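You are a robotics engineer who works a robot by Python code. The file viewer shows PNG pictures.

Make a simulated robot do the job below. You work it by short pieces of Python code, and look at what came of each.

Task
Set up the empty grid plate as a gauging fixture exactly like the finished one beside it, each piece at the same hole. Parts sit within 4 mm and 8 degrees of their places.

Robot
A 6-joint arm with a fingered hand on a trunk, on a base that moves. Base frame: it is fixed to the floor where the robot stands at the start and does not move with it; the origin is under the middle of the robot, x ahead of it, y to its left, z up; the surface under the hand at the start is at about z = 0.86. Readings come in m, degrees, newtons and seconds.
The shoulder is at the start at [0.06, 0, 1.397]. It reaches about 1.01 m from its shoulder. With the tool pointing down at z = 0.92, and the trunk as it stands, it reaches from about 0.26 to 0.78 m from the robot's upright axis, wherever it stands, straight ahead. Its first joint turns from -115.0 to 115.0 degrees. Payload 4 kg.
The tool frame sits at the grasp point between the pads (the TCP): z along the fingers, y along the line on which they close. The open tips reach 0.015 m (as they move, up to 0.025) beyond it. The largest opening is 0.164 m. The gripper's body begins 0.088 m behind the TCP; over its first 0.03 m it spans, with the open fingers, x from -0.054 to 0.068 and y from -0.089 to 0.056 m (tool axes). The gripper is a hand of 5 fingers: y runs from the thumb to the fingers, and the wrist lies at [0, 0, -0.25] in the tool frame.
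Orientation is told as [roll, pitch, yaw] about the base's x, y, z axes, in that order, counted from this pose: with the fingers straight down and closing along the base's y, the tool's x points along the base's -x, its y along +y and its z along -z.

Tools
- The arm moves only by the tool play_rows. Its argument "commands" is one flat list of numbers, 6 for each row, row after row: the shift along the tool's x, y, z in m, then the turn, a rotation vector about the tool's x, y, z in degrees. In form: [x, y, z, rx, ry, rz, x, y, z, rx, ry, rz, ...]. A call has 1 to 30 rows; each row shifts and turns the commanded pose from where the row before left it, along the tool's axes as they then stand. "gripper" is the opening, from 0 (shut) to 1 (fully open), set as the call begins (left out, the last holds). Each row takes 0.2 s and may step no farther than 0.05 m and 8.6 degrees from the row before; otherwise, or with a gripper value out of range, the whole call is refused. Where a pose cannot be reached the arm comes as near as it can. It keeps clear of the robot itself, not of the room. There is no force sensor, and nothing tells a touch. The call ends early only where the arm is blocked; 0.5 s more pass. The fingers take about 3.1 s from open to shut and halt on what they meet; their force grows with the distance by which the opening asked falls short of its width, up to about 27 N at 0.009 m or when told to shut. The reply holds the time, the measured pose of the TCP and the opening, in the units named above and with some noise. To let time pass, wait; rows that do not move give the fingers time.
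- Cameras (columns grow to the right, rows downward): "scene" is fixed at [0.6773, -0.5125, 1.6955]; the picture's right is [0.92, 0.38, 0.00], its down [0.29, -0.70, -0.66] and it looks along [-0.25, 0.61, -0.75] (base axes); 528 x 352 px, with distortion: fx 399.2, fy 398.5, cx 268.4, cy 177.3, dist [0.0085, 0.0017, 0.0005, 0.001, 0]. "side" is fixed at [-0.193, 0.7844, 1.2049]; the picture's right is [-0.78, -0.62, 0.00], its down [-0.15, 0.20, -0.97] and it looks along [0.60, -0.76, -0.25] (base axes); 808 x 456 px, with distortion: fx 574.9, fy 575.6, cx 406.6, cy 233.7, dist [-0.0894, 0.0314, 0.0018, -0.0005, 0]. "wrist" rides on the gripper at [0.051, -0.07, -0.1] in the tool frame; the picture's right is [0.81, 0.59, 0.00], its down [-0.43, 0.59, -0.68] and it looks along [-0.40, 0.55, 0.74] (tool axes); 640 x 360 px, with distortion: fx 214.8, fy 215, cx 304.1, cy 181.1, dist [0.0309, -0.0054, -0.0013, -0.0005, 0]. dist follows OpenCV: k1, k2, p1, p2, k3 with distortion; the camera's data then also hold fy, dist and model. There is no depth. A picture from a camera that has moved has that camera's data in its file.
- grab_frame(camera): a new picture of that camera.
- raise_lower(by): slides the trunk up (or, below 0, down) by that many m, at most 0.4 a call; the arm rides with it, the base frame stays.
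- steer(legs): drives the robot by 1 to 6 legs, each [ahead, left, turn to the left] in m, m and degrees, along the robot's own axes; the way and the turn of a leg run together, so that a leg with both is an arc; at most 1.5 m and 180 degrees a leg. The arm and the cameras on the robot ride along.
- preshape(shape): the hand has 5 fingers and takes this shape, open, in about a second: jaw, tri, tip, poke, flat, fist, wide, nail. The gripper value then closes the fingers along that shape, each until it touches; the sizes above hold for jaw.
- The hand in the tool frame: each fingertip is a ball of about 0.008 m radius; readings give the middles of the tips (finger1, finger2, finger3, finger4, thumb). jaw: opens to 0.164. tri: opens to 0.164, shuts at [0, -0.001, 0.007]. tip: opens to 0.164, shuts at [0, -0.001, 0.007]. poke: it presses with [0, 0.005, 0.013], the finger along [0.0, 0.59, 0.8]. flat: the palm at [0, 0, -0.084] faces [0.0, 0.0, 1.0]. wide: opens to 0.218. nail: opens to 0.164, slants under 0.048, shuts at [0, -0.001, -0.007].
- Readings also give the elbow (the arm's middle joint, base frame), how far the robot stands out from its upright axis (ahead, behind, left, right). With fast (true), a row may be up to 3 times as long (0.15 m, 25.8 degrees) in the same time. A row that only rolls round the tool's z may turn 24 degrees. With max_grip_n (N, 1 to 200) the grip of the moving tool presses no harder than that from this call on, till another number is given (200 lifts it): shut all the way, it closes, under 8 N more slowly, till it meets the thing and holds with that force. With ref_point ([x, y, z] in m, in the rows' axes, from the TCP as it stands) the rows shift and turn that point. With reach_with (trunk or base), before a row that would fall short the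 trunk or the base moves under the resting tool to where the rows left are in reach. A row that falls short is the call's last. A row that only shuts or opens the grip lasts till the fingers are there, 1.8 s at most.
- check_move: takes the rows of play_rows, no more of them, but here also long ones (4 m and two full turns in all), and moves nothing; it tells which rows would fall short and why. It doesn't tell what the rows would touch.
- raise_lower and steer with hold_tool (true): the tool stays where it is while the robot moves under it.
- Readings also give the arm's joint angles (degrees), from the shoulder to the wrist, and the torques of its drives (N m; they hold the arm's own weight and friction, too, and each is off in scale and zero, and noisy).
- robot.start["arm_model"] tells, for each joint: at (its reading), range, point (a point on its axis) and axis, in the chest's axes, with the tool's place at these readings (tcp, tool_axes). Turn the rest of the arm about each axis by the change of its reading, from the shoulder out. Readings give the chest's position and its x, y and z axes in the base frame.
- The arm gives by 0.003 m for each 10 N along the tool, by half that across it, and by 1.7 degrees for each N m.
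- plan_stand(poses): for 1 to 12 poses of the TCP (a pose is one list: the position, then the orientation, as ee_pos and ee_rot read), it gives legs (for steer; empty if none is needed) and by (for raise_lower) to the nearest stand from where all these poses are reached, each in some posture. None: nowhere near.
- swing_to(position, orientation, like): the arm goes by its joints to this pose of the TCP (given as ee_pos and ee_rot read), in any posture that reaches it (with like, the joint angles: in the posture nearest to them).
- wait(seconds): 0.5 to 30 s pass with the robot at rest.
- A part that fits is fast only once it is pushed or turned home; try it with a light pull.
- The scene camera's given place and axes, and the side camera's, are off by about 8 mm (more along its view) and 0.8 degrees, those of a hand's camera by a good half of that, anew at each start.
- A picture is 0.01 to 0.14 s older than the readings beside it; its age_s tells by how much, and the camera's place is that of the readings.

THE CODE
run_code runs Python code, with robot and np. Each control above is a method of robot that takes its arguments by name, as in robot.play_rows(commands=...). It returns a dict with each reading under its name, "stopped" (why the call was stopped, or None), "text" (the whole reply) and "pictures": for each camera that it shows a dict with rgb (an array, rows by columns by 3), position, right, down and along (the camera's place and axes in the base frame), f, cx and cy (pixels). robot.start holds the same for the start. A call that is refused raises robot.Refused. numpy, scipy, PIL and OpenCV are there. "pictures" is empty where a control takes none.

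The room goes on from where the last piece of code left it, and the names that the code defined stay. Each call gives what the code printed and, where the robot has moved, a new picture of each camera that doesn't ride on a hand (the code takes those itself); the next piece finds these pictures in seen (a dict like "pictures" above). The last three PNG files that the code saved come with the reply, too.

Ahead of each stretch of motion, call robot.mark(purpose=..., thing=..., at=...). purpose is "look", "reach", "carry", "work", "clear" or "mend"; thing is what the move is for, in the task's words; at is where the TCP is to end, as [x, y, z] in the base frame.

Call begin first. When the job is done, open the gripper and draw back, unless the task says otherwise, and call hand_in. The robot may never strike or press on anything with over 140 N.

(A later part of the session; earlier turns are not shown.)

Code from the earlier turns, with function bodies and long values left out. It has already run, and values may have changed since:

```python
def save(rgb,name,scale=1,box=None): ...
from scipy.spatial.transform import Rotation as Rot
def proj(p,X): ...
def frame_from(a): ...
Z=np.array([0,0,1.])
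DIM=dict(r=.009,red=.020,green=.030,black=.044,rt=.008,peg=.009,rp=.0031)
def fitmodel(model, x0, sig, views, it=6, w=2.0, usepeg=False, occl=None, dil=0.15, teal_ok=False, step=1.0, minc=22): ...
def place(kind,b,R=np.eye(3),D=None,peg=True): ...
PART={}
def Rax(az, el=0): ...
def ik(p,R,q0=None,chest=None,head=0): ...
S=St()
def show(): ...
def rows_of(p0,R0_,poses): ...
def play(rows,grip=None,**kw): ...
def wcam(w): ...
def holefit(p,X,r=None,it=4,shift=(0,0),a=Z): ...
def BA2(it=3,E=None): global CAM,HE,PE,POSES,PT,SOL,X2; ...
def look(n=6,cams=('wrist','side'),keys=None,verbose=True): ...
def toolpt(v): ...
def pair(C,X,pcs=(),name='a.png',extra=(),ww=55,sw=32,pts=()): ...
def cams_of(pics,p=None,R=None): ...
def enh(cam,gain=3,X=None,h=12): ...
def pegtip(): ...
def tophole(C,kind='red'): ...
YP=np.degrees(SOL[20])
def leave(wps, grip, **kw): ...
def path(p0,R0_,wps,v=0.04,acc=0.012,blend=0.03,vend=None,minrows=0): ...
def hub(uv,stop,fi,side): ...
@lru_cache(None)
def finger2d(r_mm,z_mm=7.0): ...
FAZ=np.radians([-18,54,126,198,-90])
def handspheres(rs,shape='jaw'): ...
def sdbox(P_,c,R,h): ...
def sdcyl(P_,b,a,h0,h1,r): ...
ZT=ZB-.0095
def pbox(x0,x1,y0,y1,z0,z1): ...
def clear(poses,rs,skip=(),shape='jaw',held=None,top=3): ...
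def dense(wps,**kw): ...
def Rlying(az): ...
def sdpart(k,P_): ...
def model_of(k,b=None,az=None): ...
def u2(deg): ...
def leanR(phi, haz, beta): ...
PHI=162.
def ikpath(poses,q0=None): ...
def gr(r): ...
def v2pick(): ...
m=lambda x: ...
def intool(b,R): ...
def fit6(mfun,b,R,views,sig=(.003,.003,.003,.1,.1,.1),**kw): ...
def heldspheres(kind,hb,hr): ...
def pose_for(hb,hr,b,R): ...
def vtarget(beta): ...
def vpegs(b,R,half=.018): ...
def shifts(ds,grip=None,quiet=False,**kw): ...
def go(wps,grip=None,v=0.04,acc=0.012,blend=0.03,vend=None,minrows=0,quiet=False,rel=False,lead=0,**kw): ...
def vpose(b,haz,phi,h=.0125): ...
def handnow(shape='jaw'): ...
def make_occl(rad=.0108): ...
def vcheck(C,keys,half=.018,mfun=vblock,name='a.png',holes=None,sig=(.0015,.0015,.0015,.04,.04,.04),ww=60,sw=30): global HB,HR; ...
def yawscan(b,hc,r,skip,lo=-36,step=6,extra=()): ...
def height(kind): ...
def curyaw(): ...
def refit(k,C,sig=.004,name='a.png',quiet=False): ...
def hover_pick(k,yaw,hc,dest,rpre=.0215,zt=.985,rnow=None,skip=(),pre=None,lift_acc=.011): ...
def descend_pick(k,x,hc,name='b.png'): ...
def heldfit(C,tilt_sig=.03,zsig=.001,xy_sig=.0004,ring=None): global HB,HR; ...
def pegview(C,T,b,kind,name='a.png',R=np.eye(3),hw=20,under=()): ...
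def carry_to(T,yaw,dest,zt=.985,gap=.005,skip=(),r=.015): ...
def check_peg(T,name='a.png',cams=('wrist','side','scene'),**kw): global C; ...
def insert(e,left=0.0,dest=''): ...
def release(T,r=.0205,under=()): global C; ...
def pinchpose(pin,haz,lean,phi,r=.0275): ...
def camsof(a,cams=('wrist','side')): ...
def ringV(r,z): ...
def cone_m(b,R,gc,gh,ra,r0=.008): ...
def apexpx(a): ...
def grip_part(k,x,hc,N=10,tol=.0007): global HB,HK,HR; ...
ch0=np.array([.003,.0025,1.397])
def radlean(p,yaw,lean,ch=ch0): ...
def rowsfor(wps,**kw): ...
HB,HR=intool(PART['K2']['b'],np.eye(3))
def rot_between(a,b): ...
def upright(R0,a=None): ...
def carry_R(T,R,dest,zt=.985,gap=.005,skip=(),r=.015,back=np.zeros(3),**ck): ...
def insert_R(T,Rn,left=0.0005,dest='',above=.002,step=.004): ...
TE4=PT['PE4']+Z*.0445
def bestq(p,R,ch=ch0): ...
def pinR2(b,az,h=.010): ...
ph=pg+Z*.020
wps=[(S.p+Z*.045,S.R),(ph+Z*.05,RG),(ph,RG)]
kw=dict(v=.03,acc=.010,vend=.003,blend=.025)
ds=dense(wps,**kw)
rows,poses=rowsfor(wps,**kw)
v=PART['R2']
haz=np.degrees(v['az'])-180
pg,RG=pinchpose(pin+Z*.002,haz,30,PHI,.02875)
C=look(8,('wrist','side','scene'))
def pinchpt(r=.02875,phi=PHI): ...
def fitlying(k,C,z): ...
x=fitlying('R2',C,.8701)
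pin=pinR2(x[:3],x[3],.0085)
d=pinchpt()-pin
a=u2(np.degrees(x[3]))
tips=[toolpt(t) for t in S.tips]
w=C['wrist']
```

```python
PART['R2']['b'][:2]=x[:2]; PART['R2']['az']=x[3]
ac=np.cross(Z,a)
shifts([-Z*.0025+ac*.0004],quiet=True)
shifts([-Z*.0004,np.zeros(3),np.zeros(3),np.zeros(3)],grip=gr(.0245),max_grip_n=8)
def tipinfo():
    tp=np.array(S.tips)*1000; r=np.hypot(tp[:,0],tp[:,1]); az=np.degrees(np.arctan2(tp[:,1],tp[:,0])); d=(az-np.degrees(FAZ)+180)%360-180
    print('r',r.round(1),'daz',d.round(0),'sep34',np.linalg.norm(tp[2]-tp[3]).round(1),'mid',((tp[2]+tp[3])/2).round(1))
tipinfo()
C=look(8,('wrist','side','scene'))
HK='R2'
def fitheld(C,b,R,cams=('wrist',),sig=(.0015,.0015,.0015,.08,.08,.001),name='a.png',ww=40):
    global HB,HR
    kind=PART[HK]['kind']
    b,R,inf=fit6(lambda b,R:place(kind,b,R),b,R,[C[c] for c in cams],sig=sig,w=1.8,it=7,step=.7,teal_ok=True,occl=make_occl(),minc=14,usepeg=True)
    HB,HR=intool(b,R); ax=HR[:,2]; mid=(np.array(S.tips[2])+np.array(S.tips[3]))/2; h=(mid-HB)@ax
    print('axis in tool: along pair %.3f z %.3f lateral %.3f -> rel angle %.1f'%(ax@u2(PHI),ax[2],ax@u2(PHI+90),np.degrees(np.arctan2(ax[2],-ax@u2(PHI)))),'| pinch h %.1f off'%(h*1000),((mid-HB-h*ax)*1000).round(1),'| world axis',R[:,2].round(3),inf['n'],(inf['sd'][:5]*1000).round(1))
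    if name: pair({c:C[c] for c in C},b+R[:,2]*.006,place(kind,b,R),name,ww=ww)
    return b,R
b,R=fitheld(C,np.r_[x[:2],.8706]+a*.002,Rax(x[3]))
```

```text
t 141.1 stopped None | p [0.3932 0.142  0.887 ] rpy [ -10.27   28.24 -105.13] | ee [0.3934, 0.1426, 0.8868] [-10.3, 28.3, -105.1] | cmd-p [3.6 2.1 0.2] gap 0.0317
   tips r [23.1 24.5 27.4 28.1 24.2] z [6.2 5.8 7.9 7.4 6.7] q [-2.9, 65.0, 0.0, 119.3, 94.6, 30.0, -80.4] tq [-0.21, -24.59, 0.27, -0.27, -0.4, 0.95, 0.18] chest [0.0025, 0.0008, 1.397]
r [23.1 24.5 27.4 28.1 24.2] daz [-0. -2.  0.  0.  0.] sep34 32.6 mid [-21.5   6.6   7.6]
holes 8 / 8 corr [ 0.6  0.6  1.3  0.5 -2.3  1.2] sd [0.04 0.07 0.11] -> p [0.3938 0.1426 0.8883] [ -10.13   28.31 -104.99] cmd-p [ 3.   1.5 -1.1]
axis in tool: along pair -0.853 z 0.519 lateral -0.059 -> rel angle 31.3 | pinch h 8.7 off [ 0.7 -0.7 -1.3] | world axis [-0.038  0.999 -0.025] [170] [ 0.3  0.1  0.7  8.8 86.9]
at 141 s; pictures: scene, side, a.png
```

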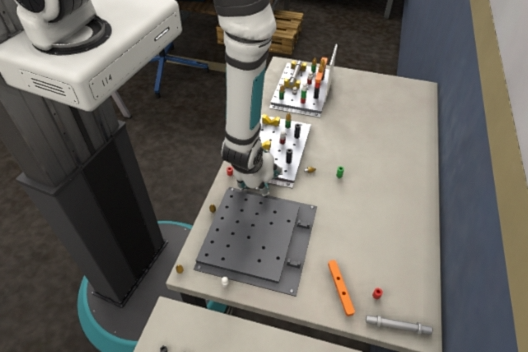

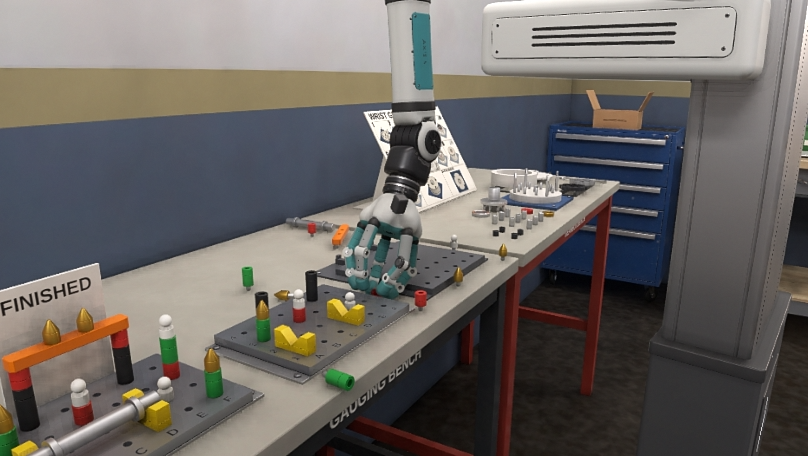

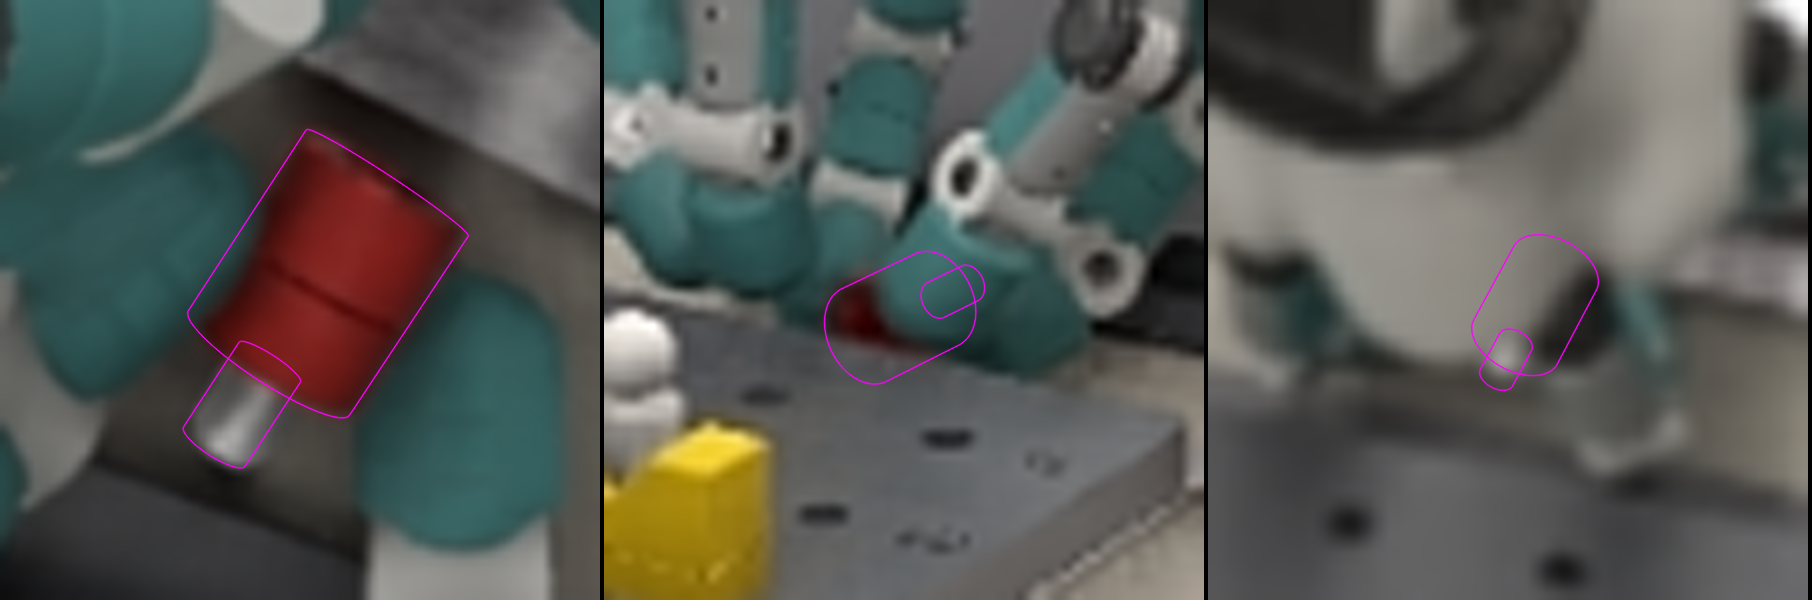

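```python
PC0=np.array([0.3802,0.2774,0]); 
def plate2base(x,y,z): return PC0+u2(YP)*x+u2(YP+90)*y+Z*z
ZTR=np.mean([PT['T%d'%i][2] for i in range(22)])
def midpt(): return (np.array(S.tips[2])+np.array(S.tips[3]))/2
mid=midpt(); pv=plate2base(-.003,-.2075,ZTR+.0089)
R30=leanR(PHI,-84,30)
p1=pv+Z*.0025-R30@mid
wps=[(S.p+Z*.024,S.R),(p1+Z*.008,R30),(p1,R30)]; kw=dict(v=.018,acc=.007,vend=.002,blend=.008)
ds=dense(wps,**kw); print(clear(ds[6:],.026,skip=['R2'],held=heldspheres('red',HB,HR),top=4))
for g in (20,10,0,-12):
    Rg=leanR(PHI,-84,g); print(g,clear([(pv-Rg@mid,Rg)],[.0245,.0245,.026,.026,.0245],skip=['R2'],top=3),np.round(ik(pv-Rg@mid,Rg,q0=np.array([-3,60,120,90,20,-80.]),chest=ch0)[0]))
```

```text
[(-0.2, 'tray', 'held', 25), (12.1, 'traybase', 'held', 25), (14.2, 'bench', 'held', 0), (14.5, 'flange', 'held', 0)]
20 [(-0.2, 'tray', 'f3.2', 0), (12.0, 'traybase', 'f3.2', 0), (15.0, 'bench', 'f3.2', 0)] [ -1.  60. 122.  89.  20. -77.]
10 [(-0.2, 'tray', 'f3.2', 0), (12.0, 'traybase', 'f3.2', 0), (15.0, 'bench', 'f3.2', 0)] [ -8.  59. 123.  99.  10. -80.]
0 [(-0.3, 'tray', 'f3.2', 0), (11.9, 'traybase', 'f3.2', 0), (14.9, 'bench', 'f3.2', 0)] [ -15.   59.  122.  164.    1. -137.]
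-12 [(-0.4, 'tray', 'f3.2', 0), (4.9, 'bench', 'f1.2', 0), (5.6, 'traybase', 'f2.2', 0)] [-23.  61. 119. 109. -12. -73.]
at 141 s; pictures: none, as the robot has not moved
```

```python
pv=plate2base(.088,-.2075,ZTR+.0089)
p1=pv+Z*.004-R30@mid
wps=[(S.p+Z*.026,S.R),(p1+Z*.008,R30),(p1,R30)]; kw=dict(v=.025,acc=.008,vend=.002,blend=.010)
ds=dense(wps,**kw); hs=heldspheres('red',HB,HR); print(clear(ds[6:],.026,skip=['R2'],held=hs,top=4))
print([ (round(c[0],1),c[1]) for c in [clear([d],.026,skip=['R2'],held=hs,top=1)[0] for d in ds]])
poses=[(pv-leanR(PHI,-84,g)@mid,leanR(PHI,-84,g)) for g in (30,24,18,13,9,5,2,-1,-4,-8,-12)]
print(np.round(ikpath(poses))); print(clear(poses,[.0245,.0245,.026,.026,.0245],skip=['R2'],top=4))
robot.mark(purpose='carry',thing='lying red standoff, to turn it upright for E4',at=[float(a) for a in p1])
go(wps,**kw); tipinfo()
C=look(8,('wrist','side','scene'))
b,R=fitheld(C,toolpt(HB),S.R@HR,cams=('wrist',))
print('pinch above tray',(toolpt(midpt())[2]-ZTR)*1000,'axis',(b[2]-ZTR)*1000)
```

```text
[(1.3, 'tray', 'held', 33), (7.0, 'cradle1', 'f3.2', 33), (13.6, 'traybase', 'held', 33), (15.2, 'bench', 'held', 0)]
[(-0.2, 'bench'), (1.6, 'bench'), (3.4, 'bench'), (5.1, 'bench'), (8.5, 'bench'), (11.8, 'bench'), (15.2, 'bench'), (18.3, 'flange'), (19.9, 'bench'), (20.7, 'tray'), (20.7, 'tray'), (21.0, 'tray'), (19.8, 'tray'), (18.9, 'tray'), (18.1, 'tray'), (16.9, 'tray'), (15.7, 'tray'), (13.9, 'tray'), (12.4, 'tray'), (11.1, 'tray'), (10.2, 'tray'), (9.6, 'tray'), (9.4, 'tray'), (9.4, 'tray'), (9.3, 'tray'), (9.3, 'tray'), (9.3, 'tray'), (9.3, 'tray'), (9.1, 'tray'), (8.9, 'tray'), (8.7, 'tray'), (8.5, 'tray'), (7.2, 'tray'), (5.8, 'tray'), (4.5, 'tray'), (3.1, 'tray'), (2.7, 'tray'), (2.2, 'tray'), (1.8, 'tray'), (1.3, 'tray')]
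[[  3.  65. 104.  65.  33. -53.   0.]
 [ -0.  63. 106.  63.  27. -49.   0.]
 [ -3.  62. 107.  59.  21. -41.   0.]
 [ -6.  62. 108.  51.  17. -32.   0.]
 [ -9.  61. 108.  41.  14. -19.   0.]
 [-11.  61. 108.  25.  12.  -2.   0.]
 [-13.  61. 107.  10.  11.  15.   0.]
 [-14.  62. 107.  -5.  12.  31.   0.]
 [-16.  62. 106. -18.  13.  46.   0.]
 [-18.  63. 105. -30.  16.  60.   0.]
 [-21.  64. 104. -38.  19.  69.   0.]]
[(-0.4, 'tray', 'f3.2', 10), (3.6, 'cradle1', 'f3.2', 0), (4.9, 'bench', 'f1.2', 10), (5.6, 'traybase', 'f2.2', 10)]
t 143.7 stopped None | p [0.4925 0.1006 0.9062] rpy [ -10.24   28.81 -104.65] | ee [0.493, 0.101, 0.9063] [-10.2, 28.8, -104.7] | cmd-p [3.3 1.8 0. ] gap 0.0324
   tips r [24.  24.5 24.5 24.6 24.2] z [5.7 6.1 6.8 6.3 6.7] q [3.3, 64.7, 0.0, 105.1, 65.0, 33.6, -53.7] tq [0.1, -27.75, -0.12, -3.59, -0.2, 0.93, 0.05] chest [0.0029, 0.0006, 1.397]
r [24.  24.5 24.5 24.6 24.2] daz [-0.  3.  0.  1.  0.] sep34 29.1 mid [-18.8   5.8   6.6]
holes 5 / 5 corr [ 0.7  0.2  0.2  0.1 -0.1  1. ] sd [0.15 0.1  0.19] -> p [0.4932 0.1008 0.9064] [ -10.24   28.82 -104.59] cmd-p [ 2.6  1.6 -0.2]
axis in tool: along pair -0.864 z 0.500 lateral -0.060 -> rel angle 30.1 | pinch h 9.8 off [ 2.9 -3.8 -6.6] | world axis [-0.045  0.999  0.007] [97] [ 0.3  0.2  0.8  6.1 65.1]
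pinch above tray 14.719709111524093 axis 6.985307301955457
at 144 s; pictures: scene, side, a.png
```

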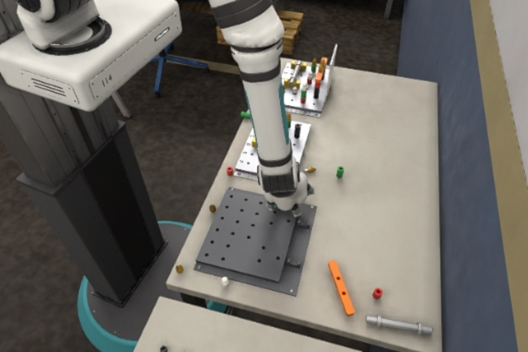

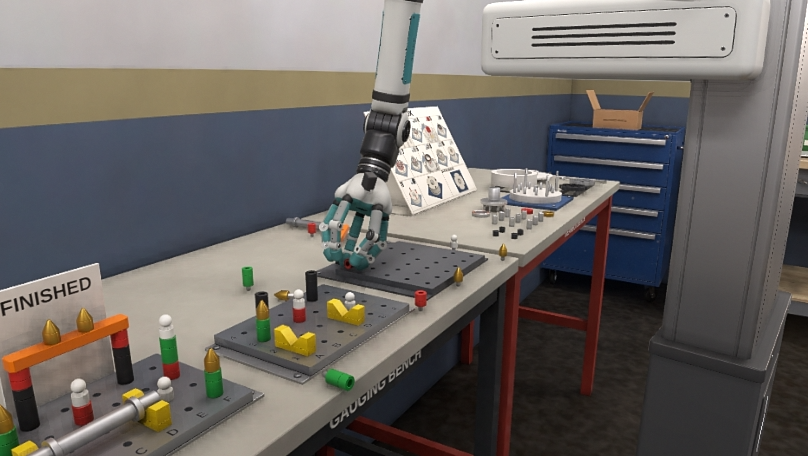

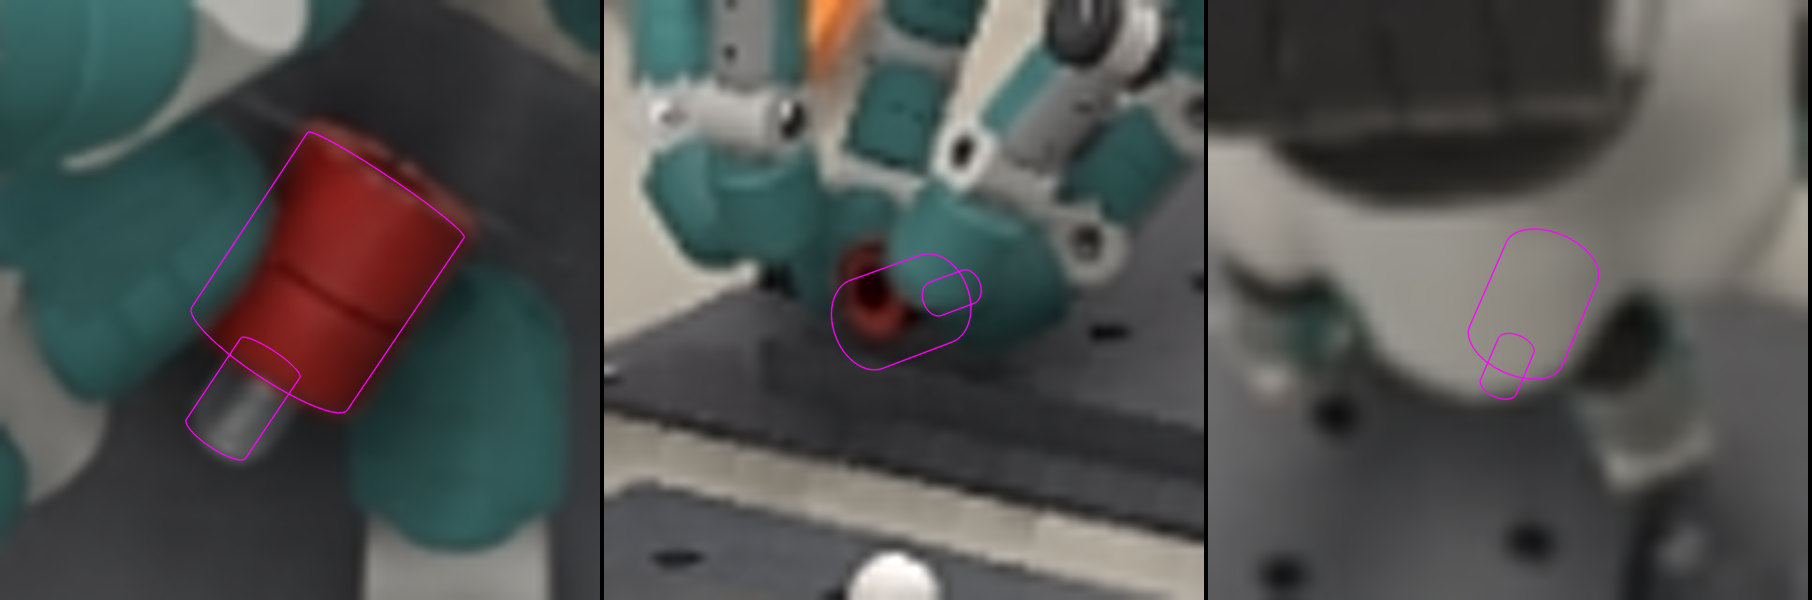

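```python
PF=dict(h=.0087,rel=31.,lat=-.05)
def pinchfit(C,cams=('wrist',),name='a.png',sig=(.0005,.0007,.002,.08,.04),ww=40,mid=None,phi=None,hole=True,it=7,w=1.5):
    global HB,HR
    kind=PART[HK]['kind']; phi=PHI if phi is None else phi
    m0=midpt() if mid is None else mid; e1=u2(phi); e2=u2(phi+90); m0=m0-e2*(m0@e2)
    def pose(x):
        rl=np.radians(PF['rel'])+x[3]; a=-e1*np.cos(rl)+Z*np.sin(rl)+e2*(PF['lat']+x[4]); a/=np.linalg.norm(a); n=np.cross(a,e2)
        hb=m0+e2*x[0]+n*x[1]-a*(PF['h']+x[2]); return toolpt(hb),np.array(frame_from(S.R@a)).T
    views=[C[c] for c in cams]
    x,inf=fitmodel(lambda x:place(kind,*pose(x)),np.zeros(5),np.array(sig),views,w=w,it=it,step=.6,teal_ok=False,occl=make_occl(.0115),minc=14,usepeg=True)
    b,R=pose(x); HB,HR=intool(b,R); PF.update(h=PF['h']+x[2],rel=PF['rel']+np.degrees(x[3]),lat=PF['lat']+x[4])
    print('pinchfit off',(x[:2]*1000).round(2),'h %.1f rel %.1f lat %.1f deg'%(PF['h']*1000,PF['rel'],np.degrees(PF['lat'])),'world axis',R[:,2].round(3),inf['n'],(inf['sd']*1000).round(1),np.round(inf['dil'],2))
    if name: pair(C,b+R[:,2]*.006,place(kind,b,R),name,ww=ww,pts=[b+R[:,2]*DIM.get(kind,.0235)])
    return b,R
b,R=pinchfit(C)
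print('pinch above tray',(toolpt(midpt())[2]-ZTR)*1000,'axis',(b[2]-ZTR)*1000,(b[2]+R[2,2]*.02-ZTR)*1000)
```

```text
pinchfit off [-0.09 -0.92] h 7.9 rel 27.3 lat -1.5 deg world axis [-0.079  0.995  0.054] [152] [0.2 0.6 0.1 4.9 3.6] [0.07]
pinch above tray 14.719709111524093 axis 13.372606930390884 14.459445742114774
at 144 s; pictures: a.png
```

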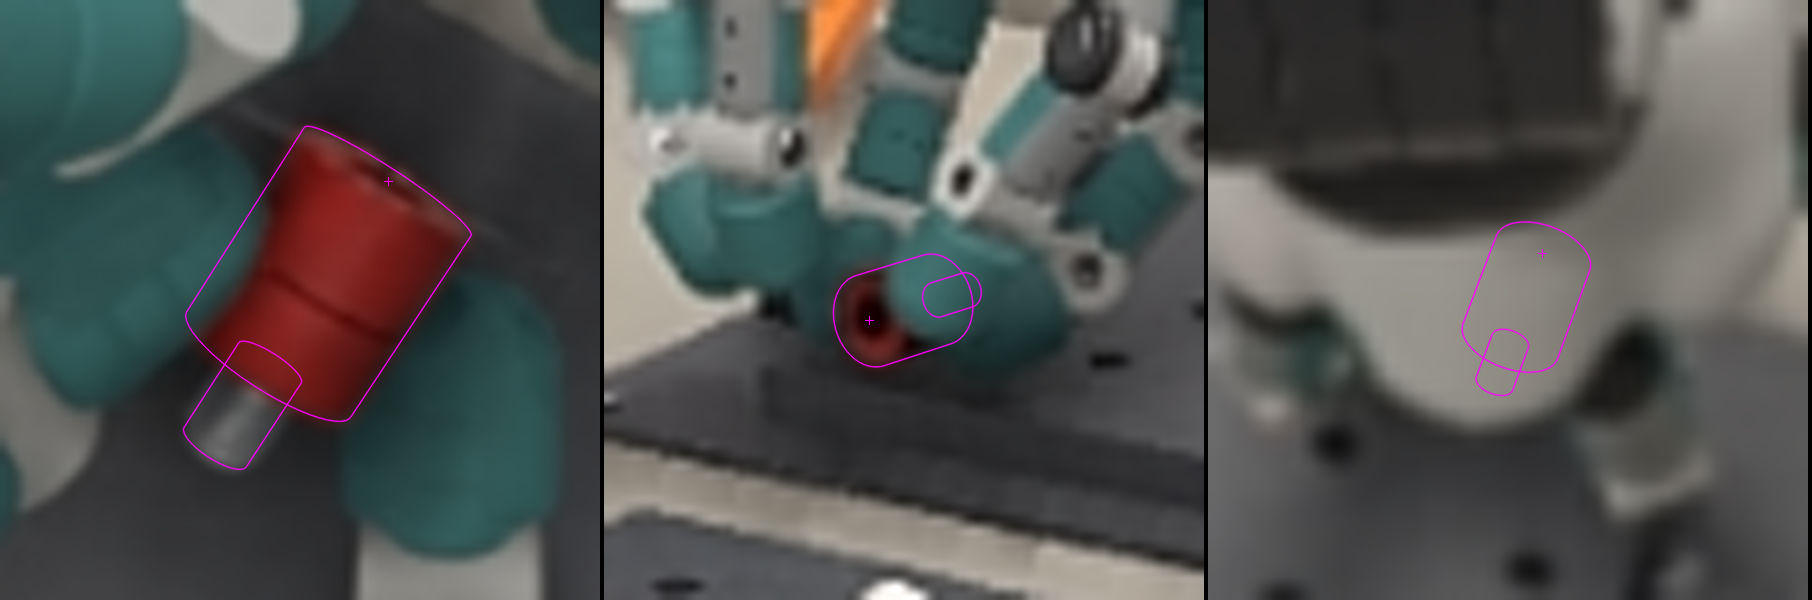

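```python
pc=HB+HR[:,2]*PF['h']; pw=toolpt(pc); pv=np.r_[pw[:2],ZTR+.0089]
gs=[30,29,24,18,13,9,5,2,-1,-4,-8,-11,-12.5]; zs=[.0015,-.0005]+list(np.linspace(-.0007,-.0013,len(gs)-2))
poses=[(pv+Z*z-leanR(PHI,-84,g)@pc,leanR(PHI,-84,g)) for g,z in zip(gs,zs)]
print(clear(poses,.0245,skip=['R2'],top=4))
rows=rows_of(S.p,S.R,poses); print(robot.check_move(commands=rows)['text'][:60])
robot.mark(purpose='work',thing='swivel the red standoff in the pinch so that it can be stood upright',at=[float(a) for a in poses[-1][0]])
play(rows); show(); tipinfo()
C=look(8,('wrist','side','scene'))
PF['rel']=-11.
b,R=pinchfit(C,sig=(.0005,.0007,.002,.12,.04),it=9,w=2)
print('pinch above tray',(toolpt(midpt())[2]-ZTR)*1000,'axis',(b[2]-ZTR)*1000,(b[2]+R[2,2]*.02-ZTR)*1000)
```

```text
[(-1.8, 'tray', 'f3.2', 12), (3.4, 'bench', 'f1.2', 12), (4.3, 'traybase', 'f2.2', 12), (5.0, 'cradle1', 'f3.2', 1)]
every row is in reach
fingertips at the last pose, as now be
t 146.8 stopped None | p [0.493  0.1083 0.8887] rpy [   4.02  -12.14 -102.34] | ee [0.4922, 0.1088, 0.8877] [4.0, -12.2, -102.3] | cmd-p [ 2.   1.5 -2.4] gap 0.0324
   tips r [24.  24.5 23.4 24.6 24.2] z [5.7 6.1 6.4 6.3 6.7] q [-20.8, 63.5, 0.0, 104.5, -39.5, 19.4, 70.9] tq [0.4, -26.79, 0.03, -3.59, -0.52, 0.28, 0.1] chest [0.0029, 0.0016, 1.3972]
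r [24.  24.5 23.4 24.6 24.2] daz [-0.  3. -2.  1.  0.] sep34 29.3 mid [-18.2   5.7   6.4]
holes 9 / 9 corr [-0.6 -0.3 -0.6  0.7  0.7  0.7] sd [0.11 0.22 0.26] -> p [0.4924 0.1081 0.8881] [   3.97  -12.11 -102.29] cmd-p [ 2.6  1.8 -1.8]
pinchfit off [0.51 0.29] h 9.0 rel -9.6 lat 0.3 deg world axis [-0.112  0.992 -0.054] [103] [ 0.3  0.5  0.6 13.7  5.8] [0.02]
pinch above tray 9.99151429165468 axis 10.766741302322247 9.685991328066134
at 150 s; pictures: scene, side, a.png
```

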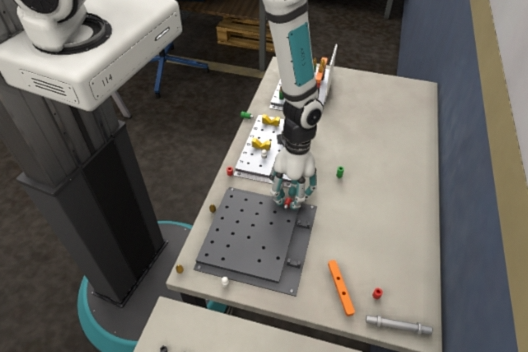

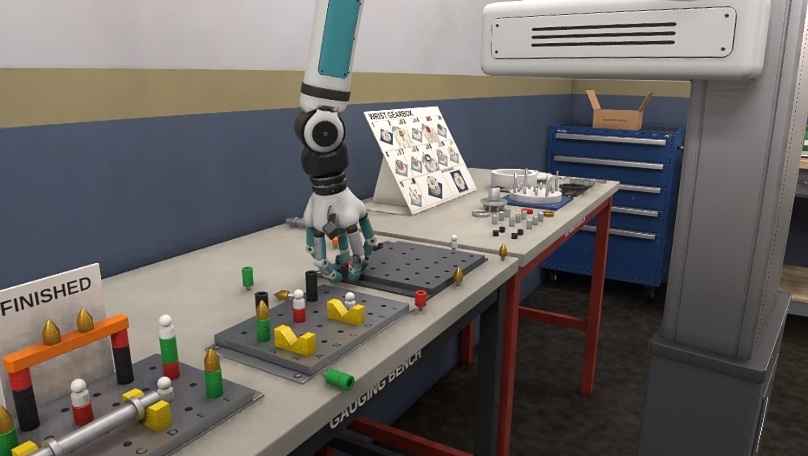

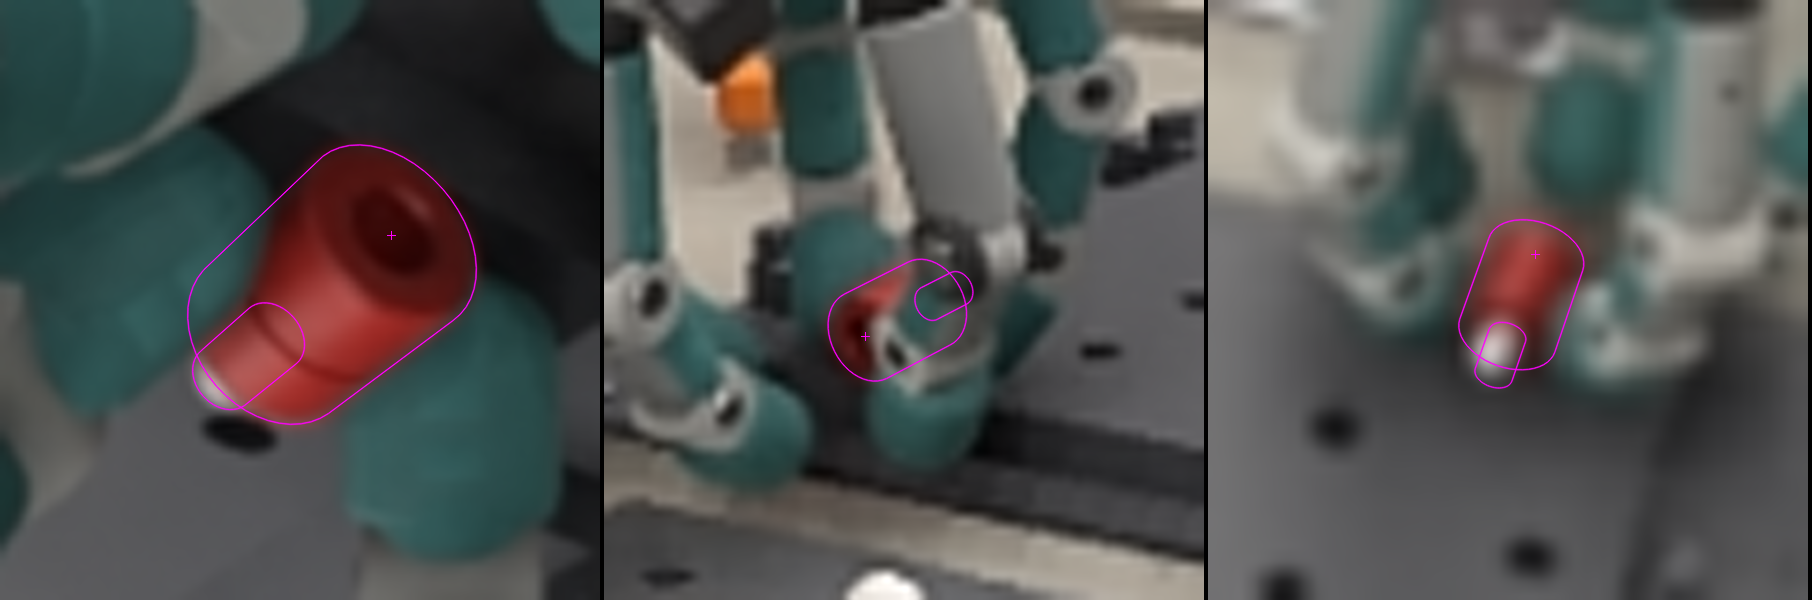

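```python
def place_pose(T,haz,beta,gap):
    R=leanR(PHI,haz,beta); a=R@HR[:,2]; lat=np.cross(Z,u2(haz))
    R=Rot.from_rotvec(R[:,2]*0).as_matrix()@R
    # roll about the tool axis to cancel the sideways tilt
    best=min((abs((Rot.from_rotvec(R[:,2]*t).as_matrix()@a)@lat),t) for t in np.radians(np.arange(-10,10,.1)))[1]
    R=Rot.from_rotvec(R[:,2]*best).as_matrix()@R
    return T+Z*gap-R@(HB-HR[:,2]*.0095),R
T=TE4.copy()
pp,RP_=place_pose(T,-87,79.3,.006); print(RP_@HR[:,2])
pc=HB+HR[:,2]*PF['h']; pw=toolpt(pc)
def wp(pin,haz,g): R=leanR(PHI,haz,g); return (np.asarray(pin)-R@pc,R)
pe=pp+RP_@pc
wps=[wp(pw+Z*.03,-84,-6),wp(np.r_[(pw[:2]*.6+pe[:2]*.4),pe[2]+.02],-86,45),(pp+Z*.018,RP_),(pp,RP_)]
kw=dict(v=.035,acc=.010,vend=.003,blend=.02)
ds=dense(wps,**kw); hs=heldspheres('red',HB,HR); print(clear(ds[5:],.0245,skip=['R2'],held=hs,top=5))
rows,poses=rowsfor(wps,**kw); print(len(poses)); print(np.round(ikpath(poses),0))
pin_=pp-Z*.0155
for r in (.0245,.035,.045): print(r,clear([(pin_,RP_)],r,skip=['R2'],top=3))
print(robot.check_move(commands=rows+rows_of(pp,RP_,[(pin_,RP_)]))['text'][:300])
```

```text
[-0.00109322  0.01854536  0.99982742]
[(5.9, 'K2', 'held', 58), (16.9, 'tray', 'f3.2', 0), (24.8, 'traybase', 'f2.2', 0), (25.2, 'bench', 'f1.2', 0), (27.9, 'cradle1', 'f3.2', 0)]
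16
[[-20.  62. 106. -36.  18.  66.   0.]
 [-18.  59. 108. -25.  16.  54.   0.]
 [-15.  56. 111.  -1.  13.  28.   0.]
 [-11.  54. 113.  34.  14.  -9.   0.]
 [ -8.  54. 114.  55.  19. -33.   0.]
 [ -5.  54. 114.  65.  27. -45.   0.]
 [ -1.  55. 114.  70.  34. -52.   0.]
 [  1.  56. 113.  73.  42. -57.   0.]
 [  3.  59. 112.  75.  50. -61.   0.]
 [  4.  63. 110.  78.  57. -65.   0.]
 [  4.  68. 108.  81.  65. -67.   0.]
 [  4.  72. 105.  83.  71. -70.   0.]
 [  3.  76. 103.  84.  77. -71.   0.]
 [  2.  79. 101.  85.  79. -71.   0.]
 [  2.  80. 100.  85.  79. -72.   0.]
 [  2.  81.  99.  85.  79. -72.   0.]]
0.0245 [(-0.4, 'K2', 'f4.2', 0), (26.8, 'plate', 'f3.0', 0), (36.4, 'W2', 'f4.2', 0)]
0.035 [(2.3, 'K2', 'f4.2', 0), (21.2, 'plate', 'f3.0', 0), (28.7, 'W2', 'f4.2', 0)]
0.045 [(8.3, 'K2', 'f4.2', 0), (17.3, 'plate', 'f4.0', 0), (23.0, 'W2', 'f4.2', 0)]
every row is in reach
fingertips at the last pose, as now bent (base frame): [[0.44, 0.24, 0.972], [0.463, 0.238, 0.955], [0.453, 0.233, 0.929], [0.426, 0.233, 0.929], [0.417, 0.237, 0.956]]
at 153 s; pictures: scene, side
```

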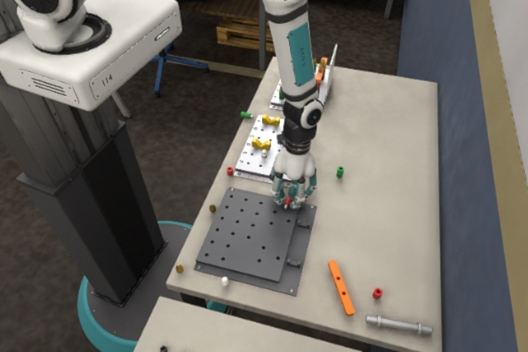

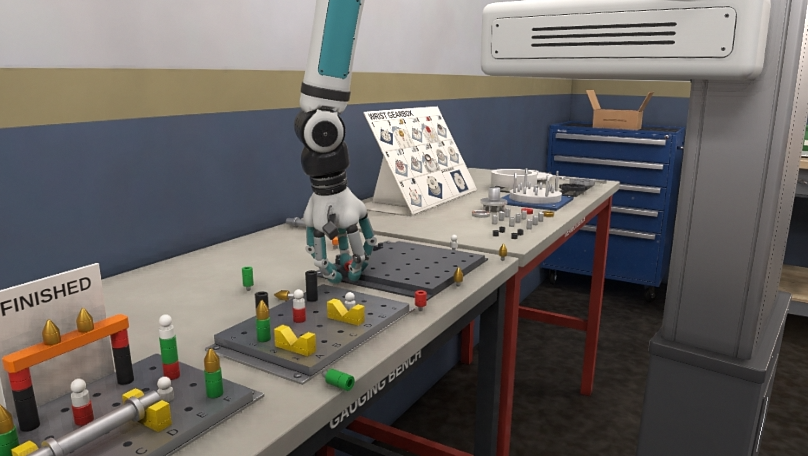

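```python
pp,RP_=place_pose(T,-87,79.3,.008); pe=pp+RP_@pc
wps=[wp(pw+Z*.03,-84,-6),wp(np.r_[(pw[:2]*.6+pe[:2]*.4),pe[2]+.018],-86,45),(pp+Z*.016,RP_),(pp,RP_)]
robot.mark(purpose='carry',thing='red standoff to E4',at=[float(a) for a in pp-Z*.0175])
go(wps,**kw); tipinfo()
C=look(8,('wrist','side','scene'))
b,R=pinchfit(C,sig=(.0005,.0007,.002,.08,.04),it=9,w=2)
tip=b-R[:,2]*.0095; print('tip-hole',(tip-T)*1000)
pegview(C,T,b,'red','b.png',R); save(C['wrist']['rgb'],'c.png',2)
```

```text
t 156.8 stopped None | p [0.4392 0.2296 0.9666] rpy [ -59.85   68.62 -148.34] | ee [0.4394, 0.23, 0.9658] [-59.8, 68.6, -148.3] | cmd-p [3.5 2.4 0.5] gap 0.0324
   tips r [24.6 24.5 24.5 24.4 24.2] z [5.4 6.1 7.5 7.  6.7] q [2.4, 80.5, 0.0, 99.6, 84.3, 79.5, -71.6] tq [-0.28, -27.41, 0.03, -1.17, -0.33, 1.78, 0.1] chest [0.0027, 0.0015, 1.3966]
r [24.6 24.5 24.5 24.4 24.2] daz [-1.  3. -2. -1.  0.] sep34 29.4 mid [-18.4   6.6   7.2]
holes 8 / 8 corr [ 1.6 -0.2 -0.1  0.4 -1.3  0.5] sd [0.17 0.08 0.17] -> p [0.4408 0.2293 0.9666] [ -59.8    68.69 -148.26] cmd-p [1.9 2.7 0.6]
pinchfit off [ 1.5  -0.03] h 9.0 rel -10.8 lat -0.7 deg world axis [ 0.024 -0.003  1.   ] [94] [ 0.3  0.5  0.6 20.9 11.8] [0.02]
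tip-hole [-2.74828749  1.32653378  6.07276694]
at 157 s; pictures: scene, side, a.png, b.png, c.png
```

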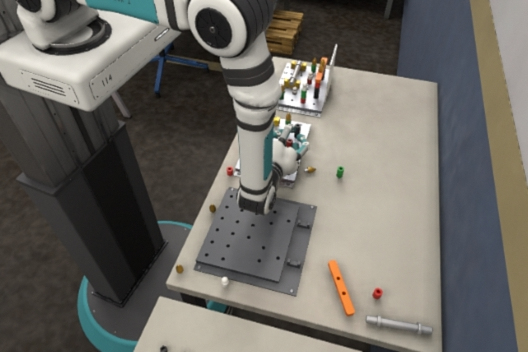

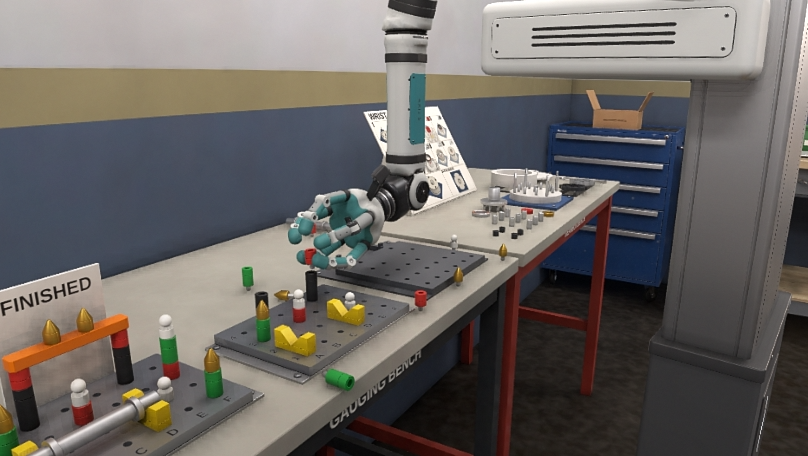

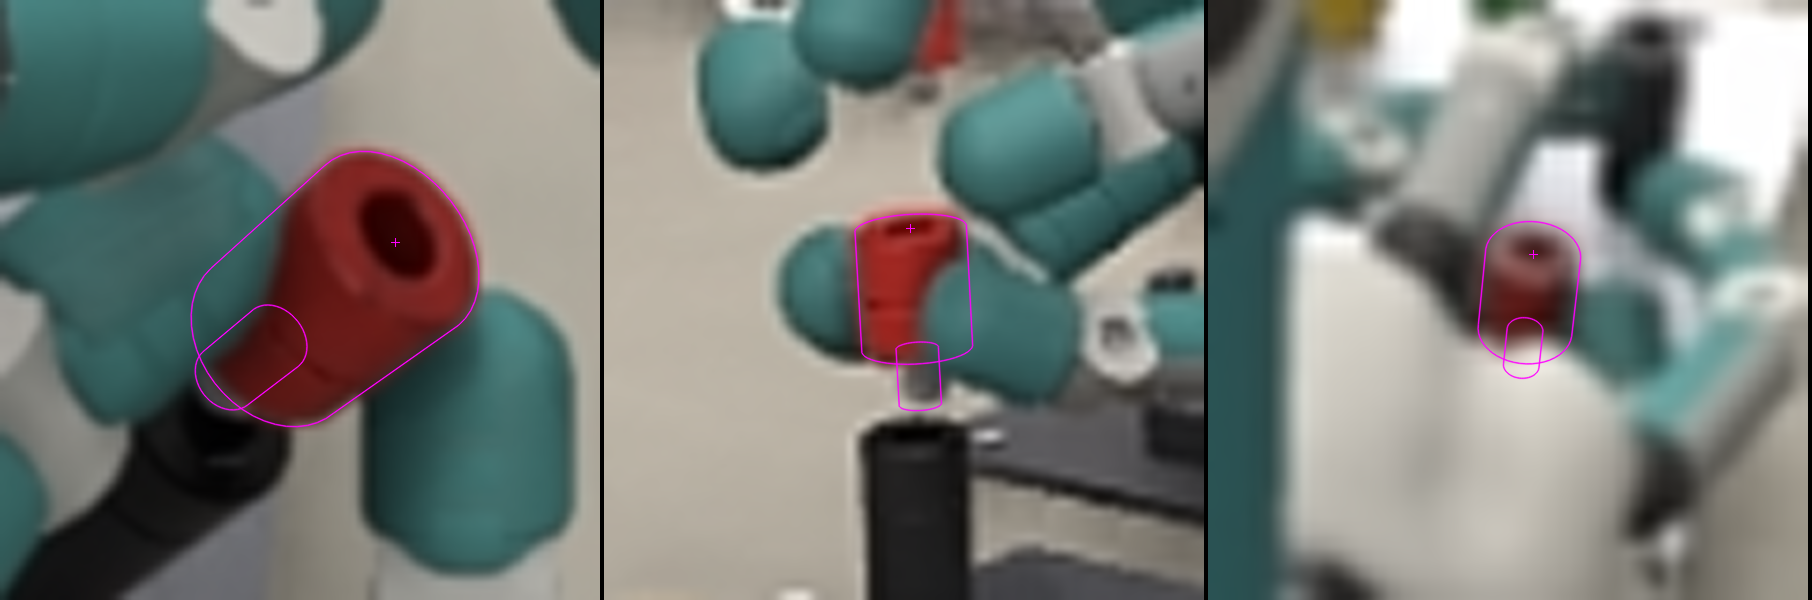

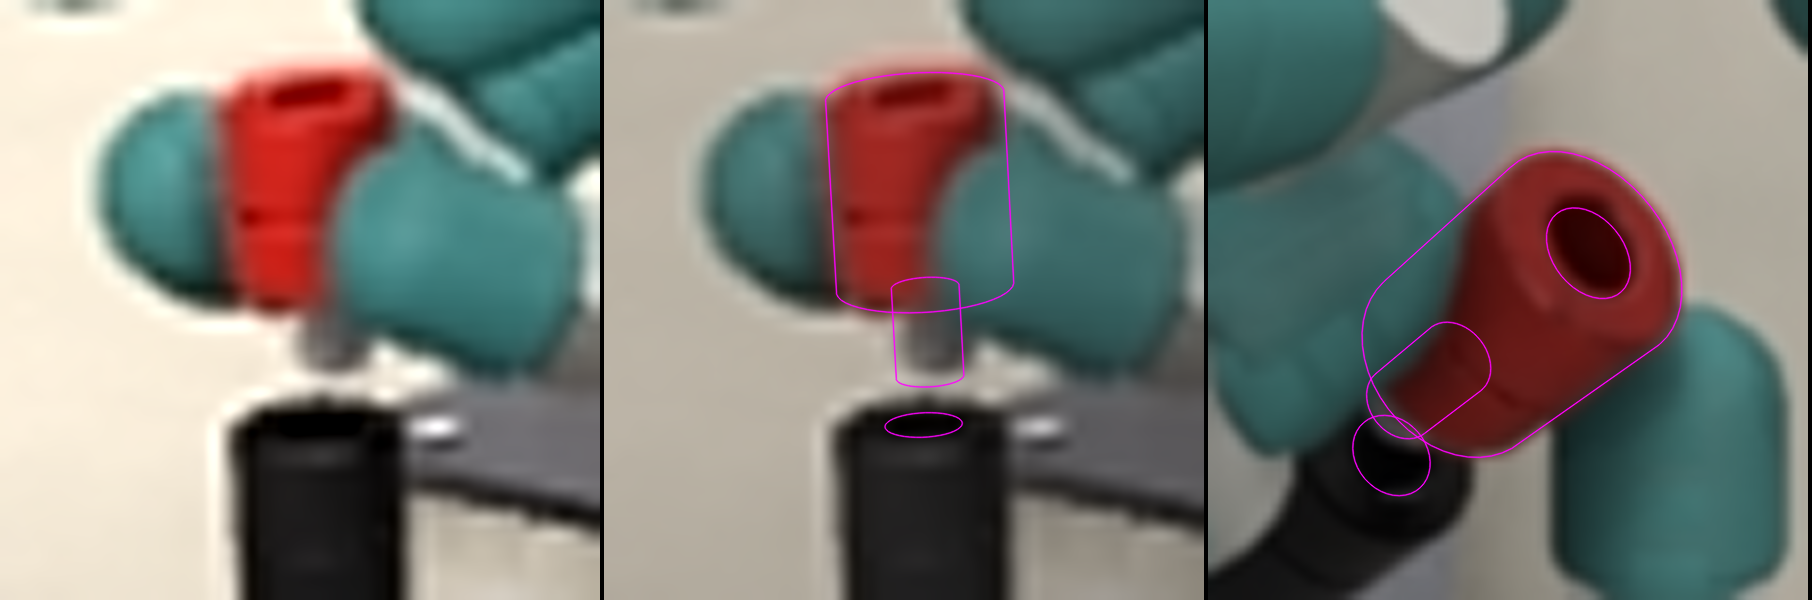

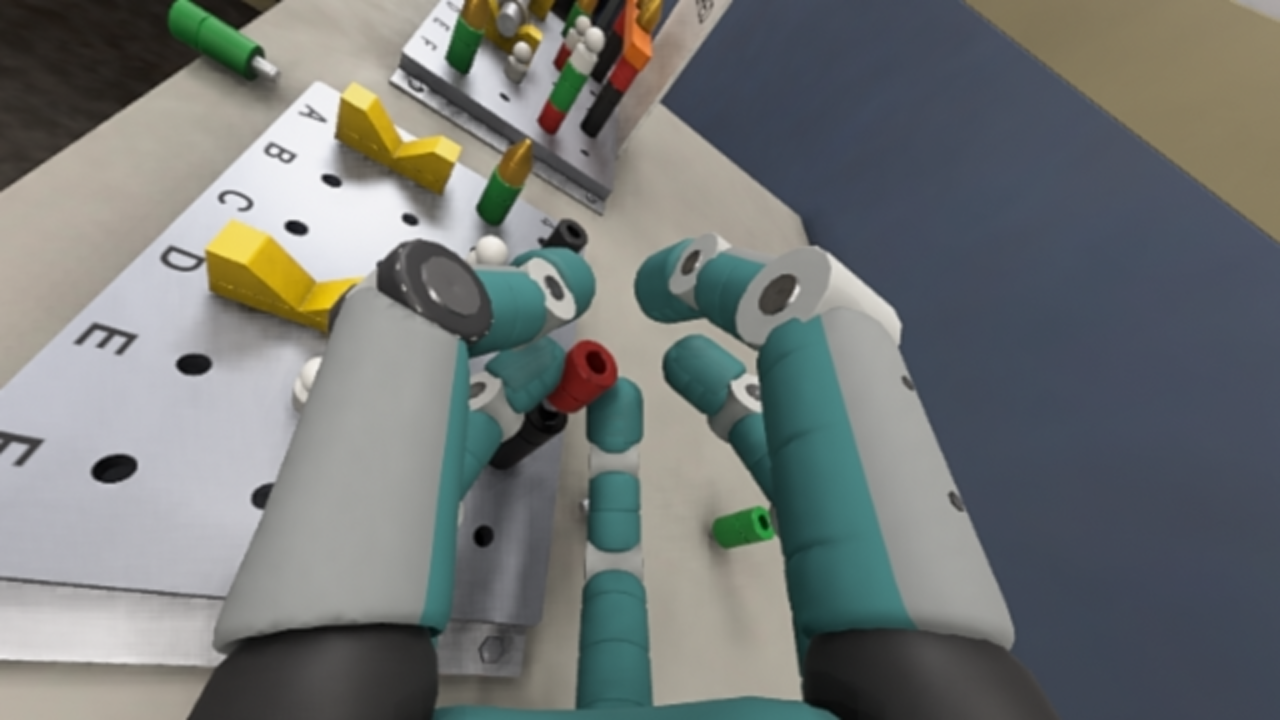

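```python
b,R=pinchfit(C,cams=('wrist','side'),sig=(.001,.001,.002,.08,.05),it=9,w=1.5,name=None)
bk,Rk,inf=fit6(lambda b,R:place('black',b,R),PT['PE4'],np.eye(3),[C['wrist'],C['side']],sig=(.0003,.0003,.0002,.02,.02,.001),w=1.5,it=6,step=.7,teal_ok=False,occl=make_occl(),minc=14)
Tk=bk+Rk[:,2]*.0445; print('black top',(Tk-T)*1000,inf['n'])
hf=holefit(C['wrist'],b+R[:,2]*.02,.0041,a=R[:,2]); print('red hole px resid',hf[0]-proj(C['wrist'],b+R[:,2]*.02)[0] if hf is not None else None)
tip=b-R[:,2]*.0095; print('tip-hole',(tip-Tk)*1000)
pegview(C,Tk,b,'red','b.png',R)
# brightened wrist view of the black top
w=dict(C['wrist']); w['rgb']=(255*(np.asarray(w['rgb'],float)/255)**.45)
pair({'wrist':w,'side':C['side']},Tk+Z*.005,place('black',bk,Rk)+place('red',b,R),'a.png',ww=22,sw=16,pts=[Tk,tip])
```

```text
pinchfit off [1.56 0.04] h 9.0 rel -8.6 lat -2.1 deg world axis [0.046 0.037 0.998] [101, 44] [0.1 0.1 0.1 7.3 5.7] [-0.01  0.01]
black top [-0.30052694  0.46392866 -0.19437147] [56, 100]
red hole px resid [ 0.02312015 -0.78870436]
tip-hole [-2.90189091  0.06832313  6.31583047]
at 157 s; pictures: b.png, a.png
```

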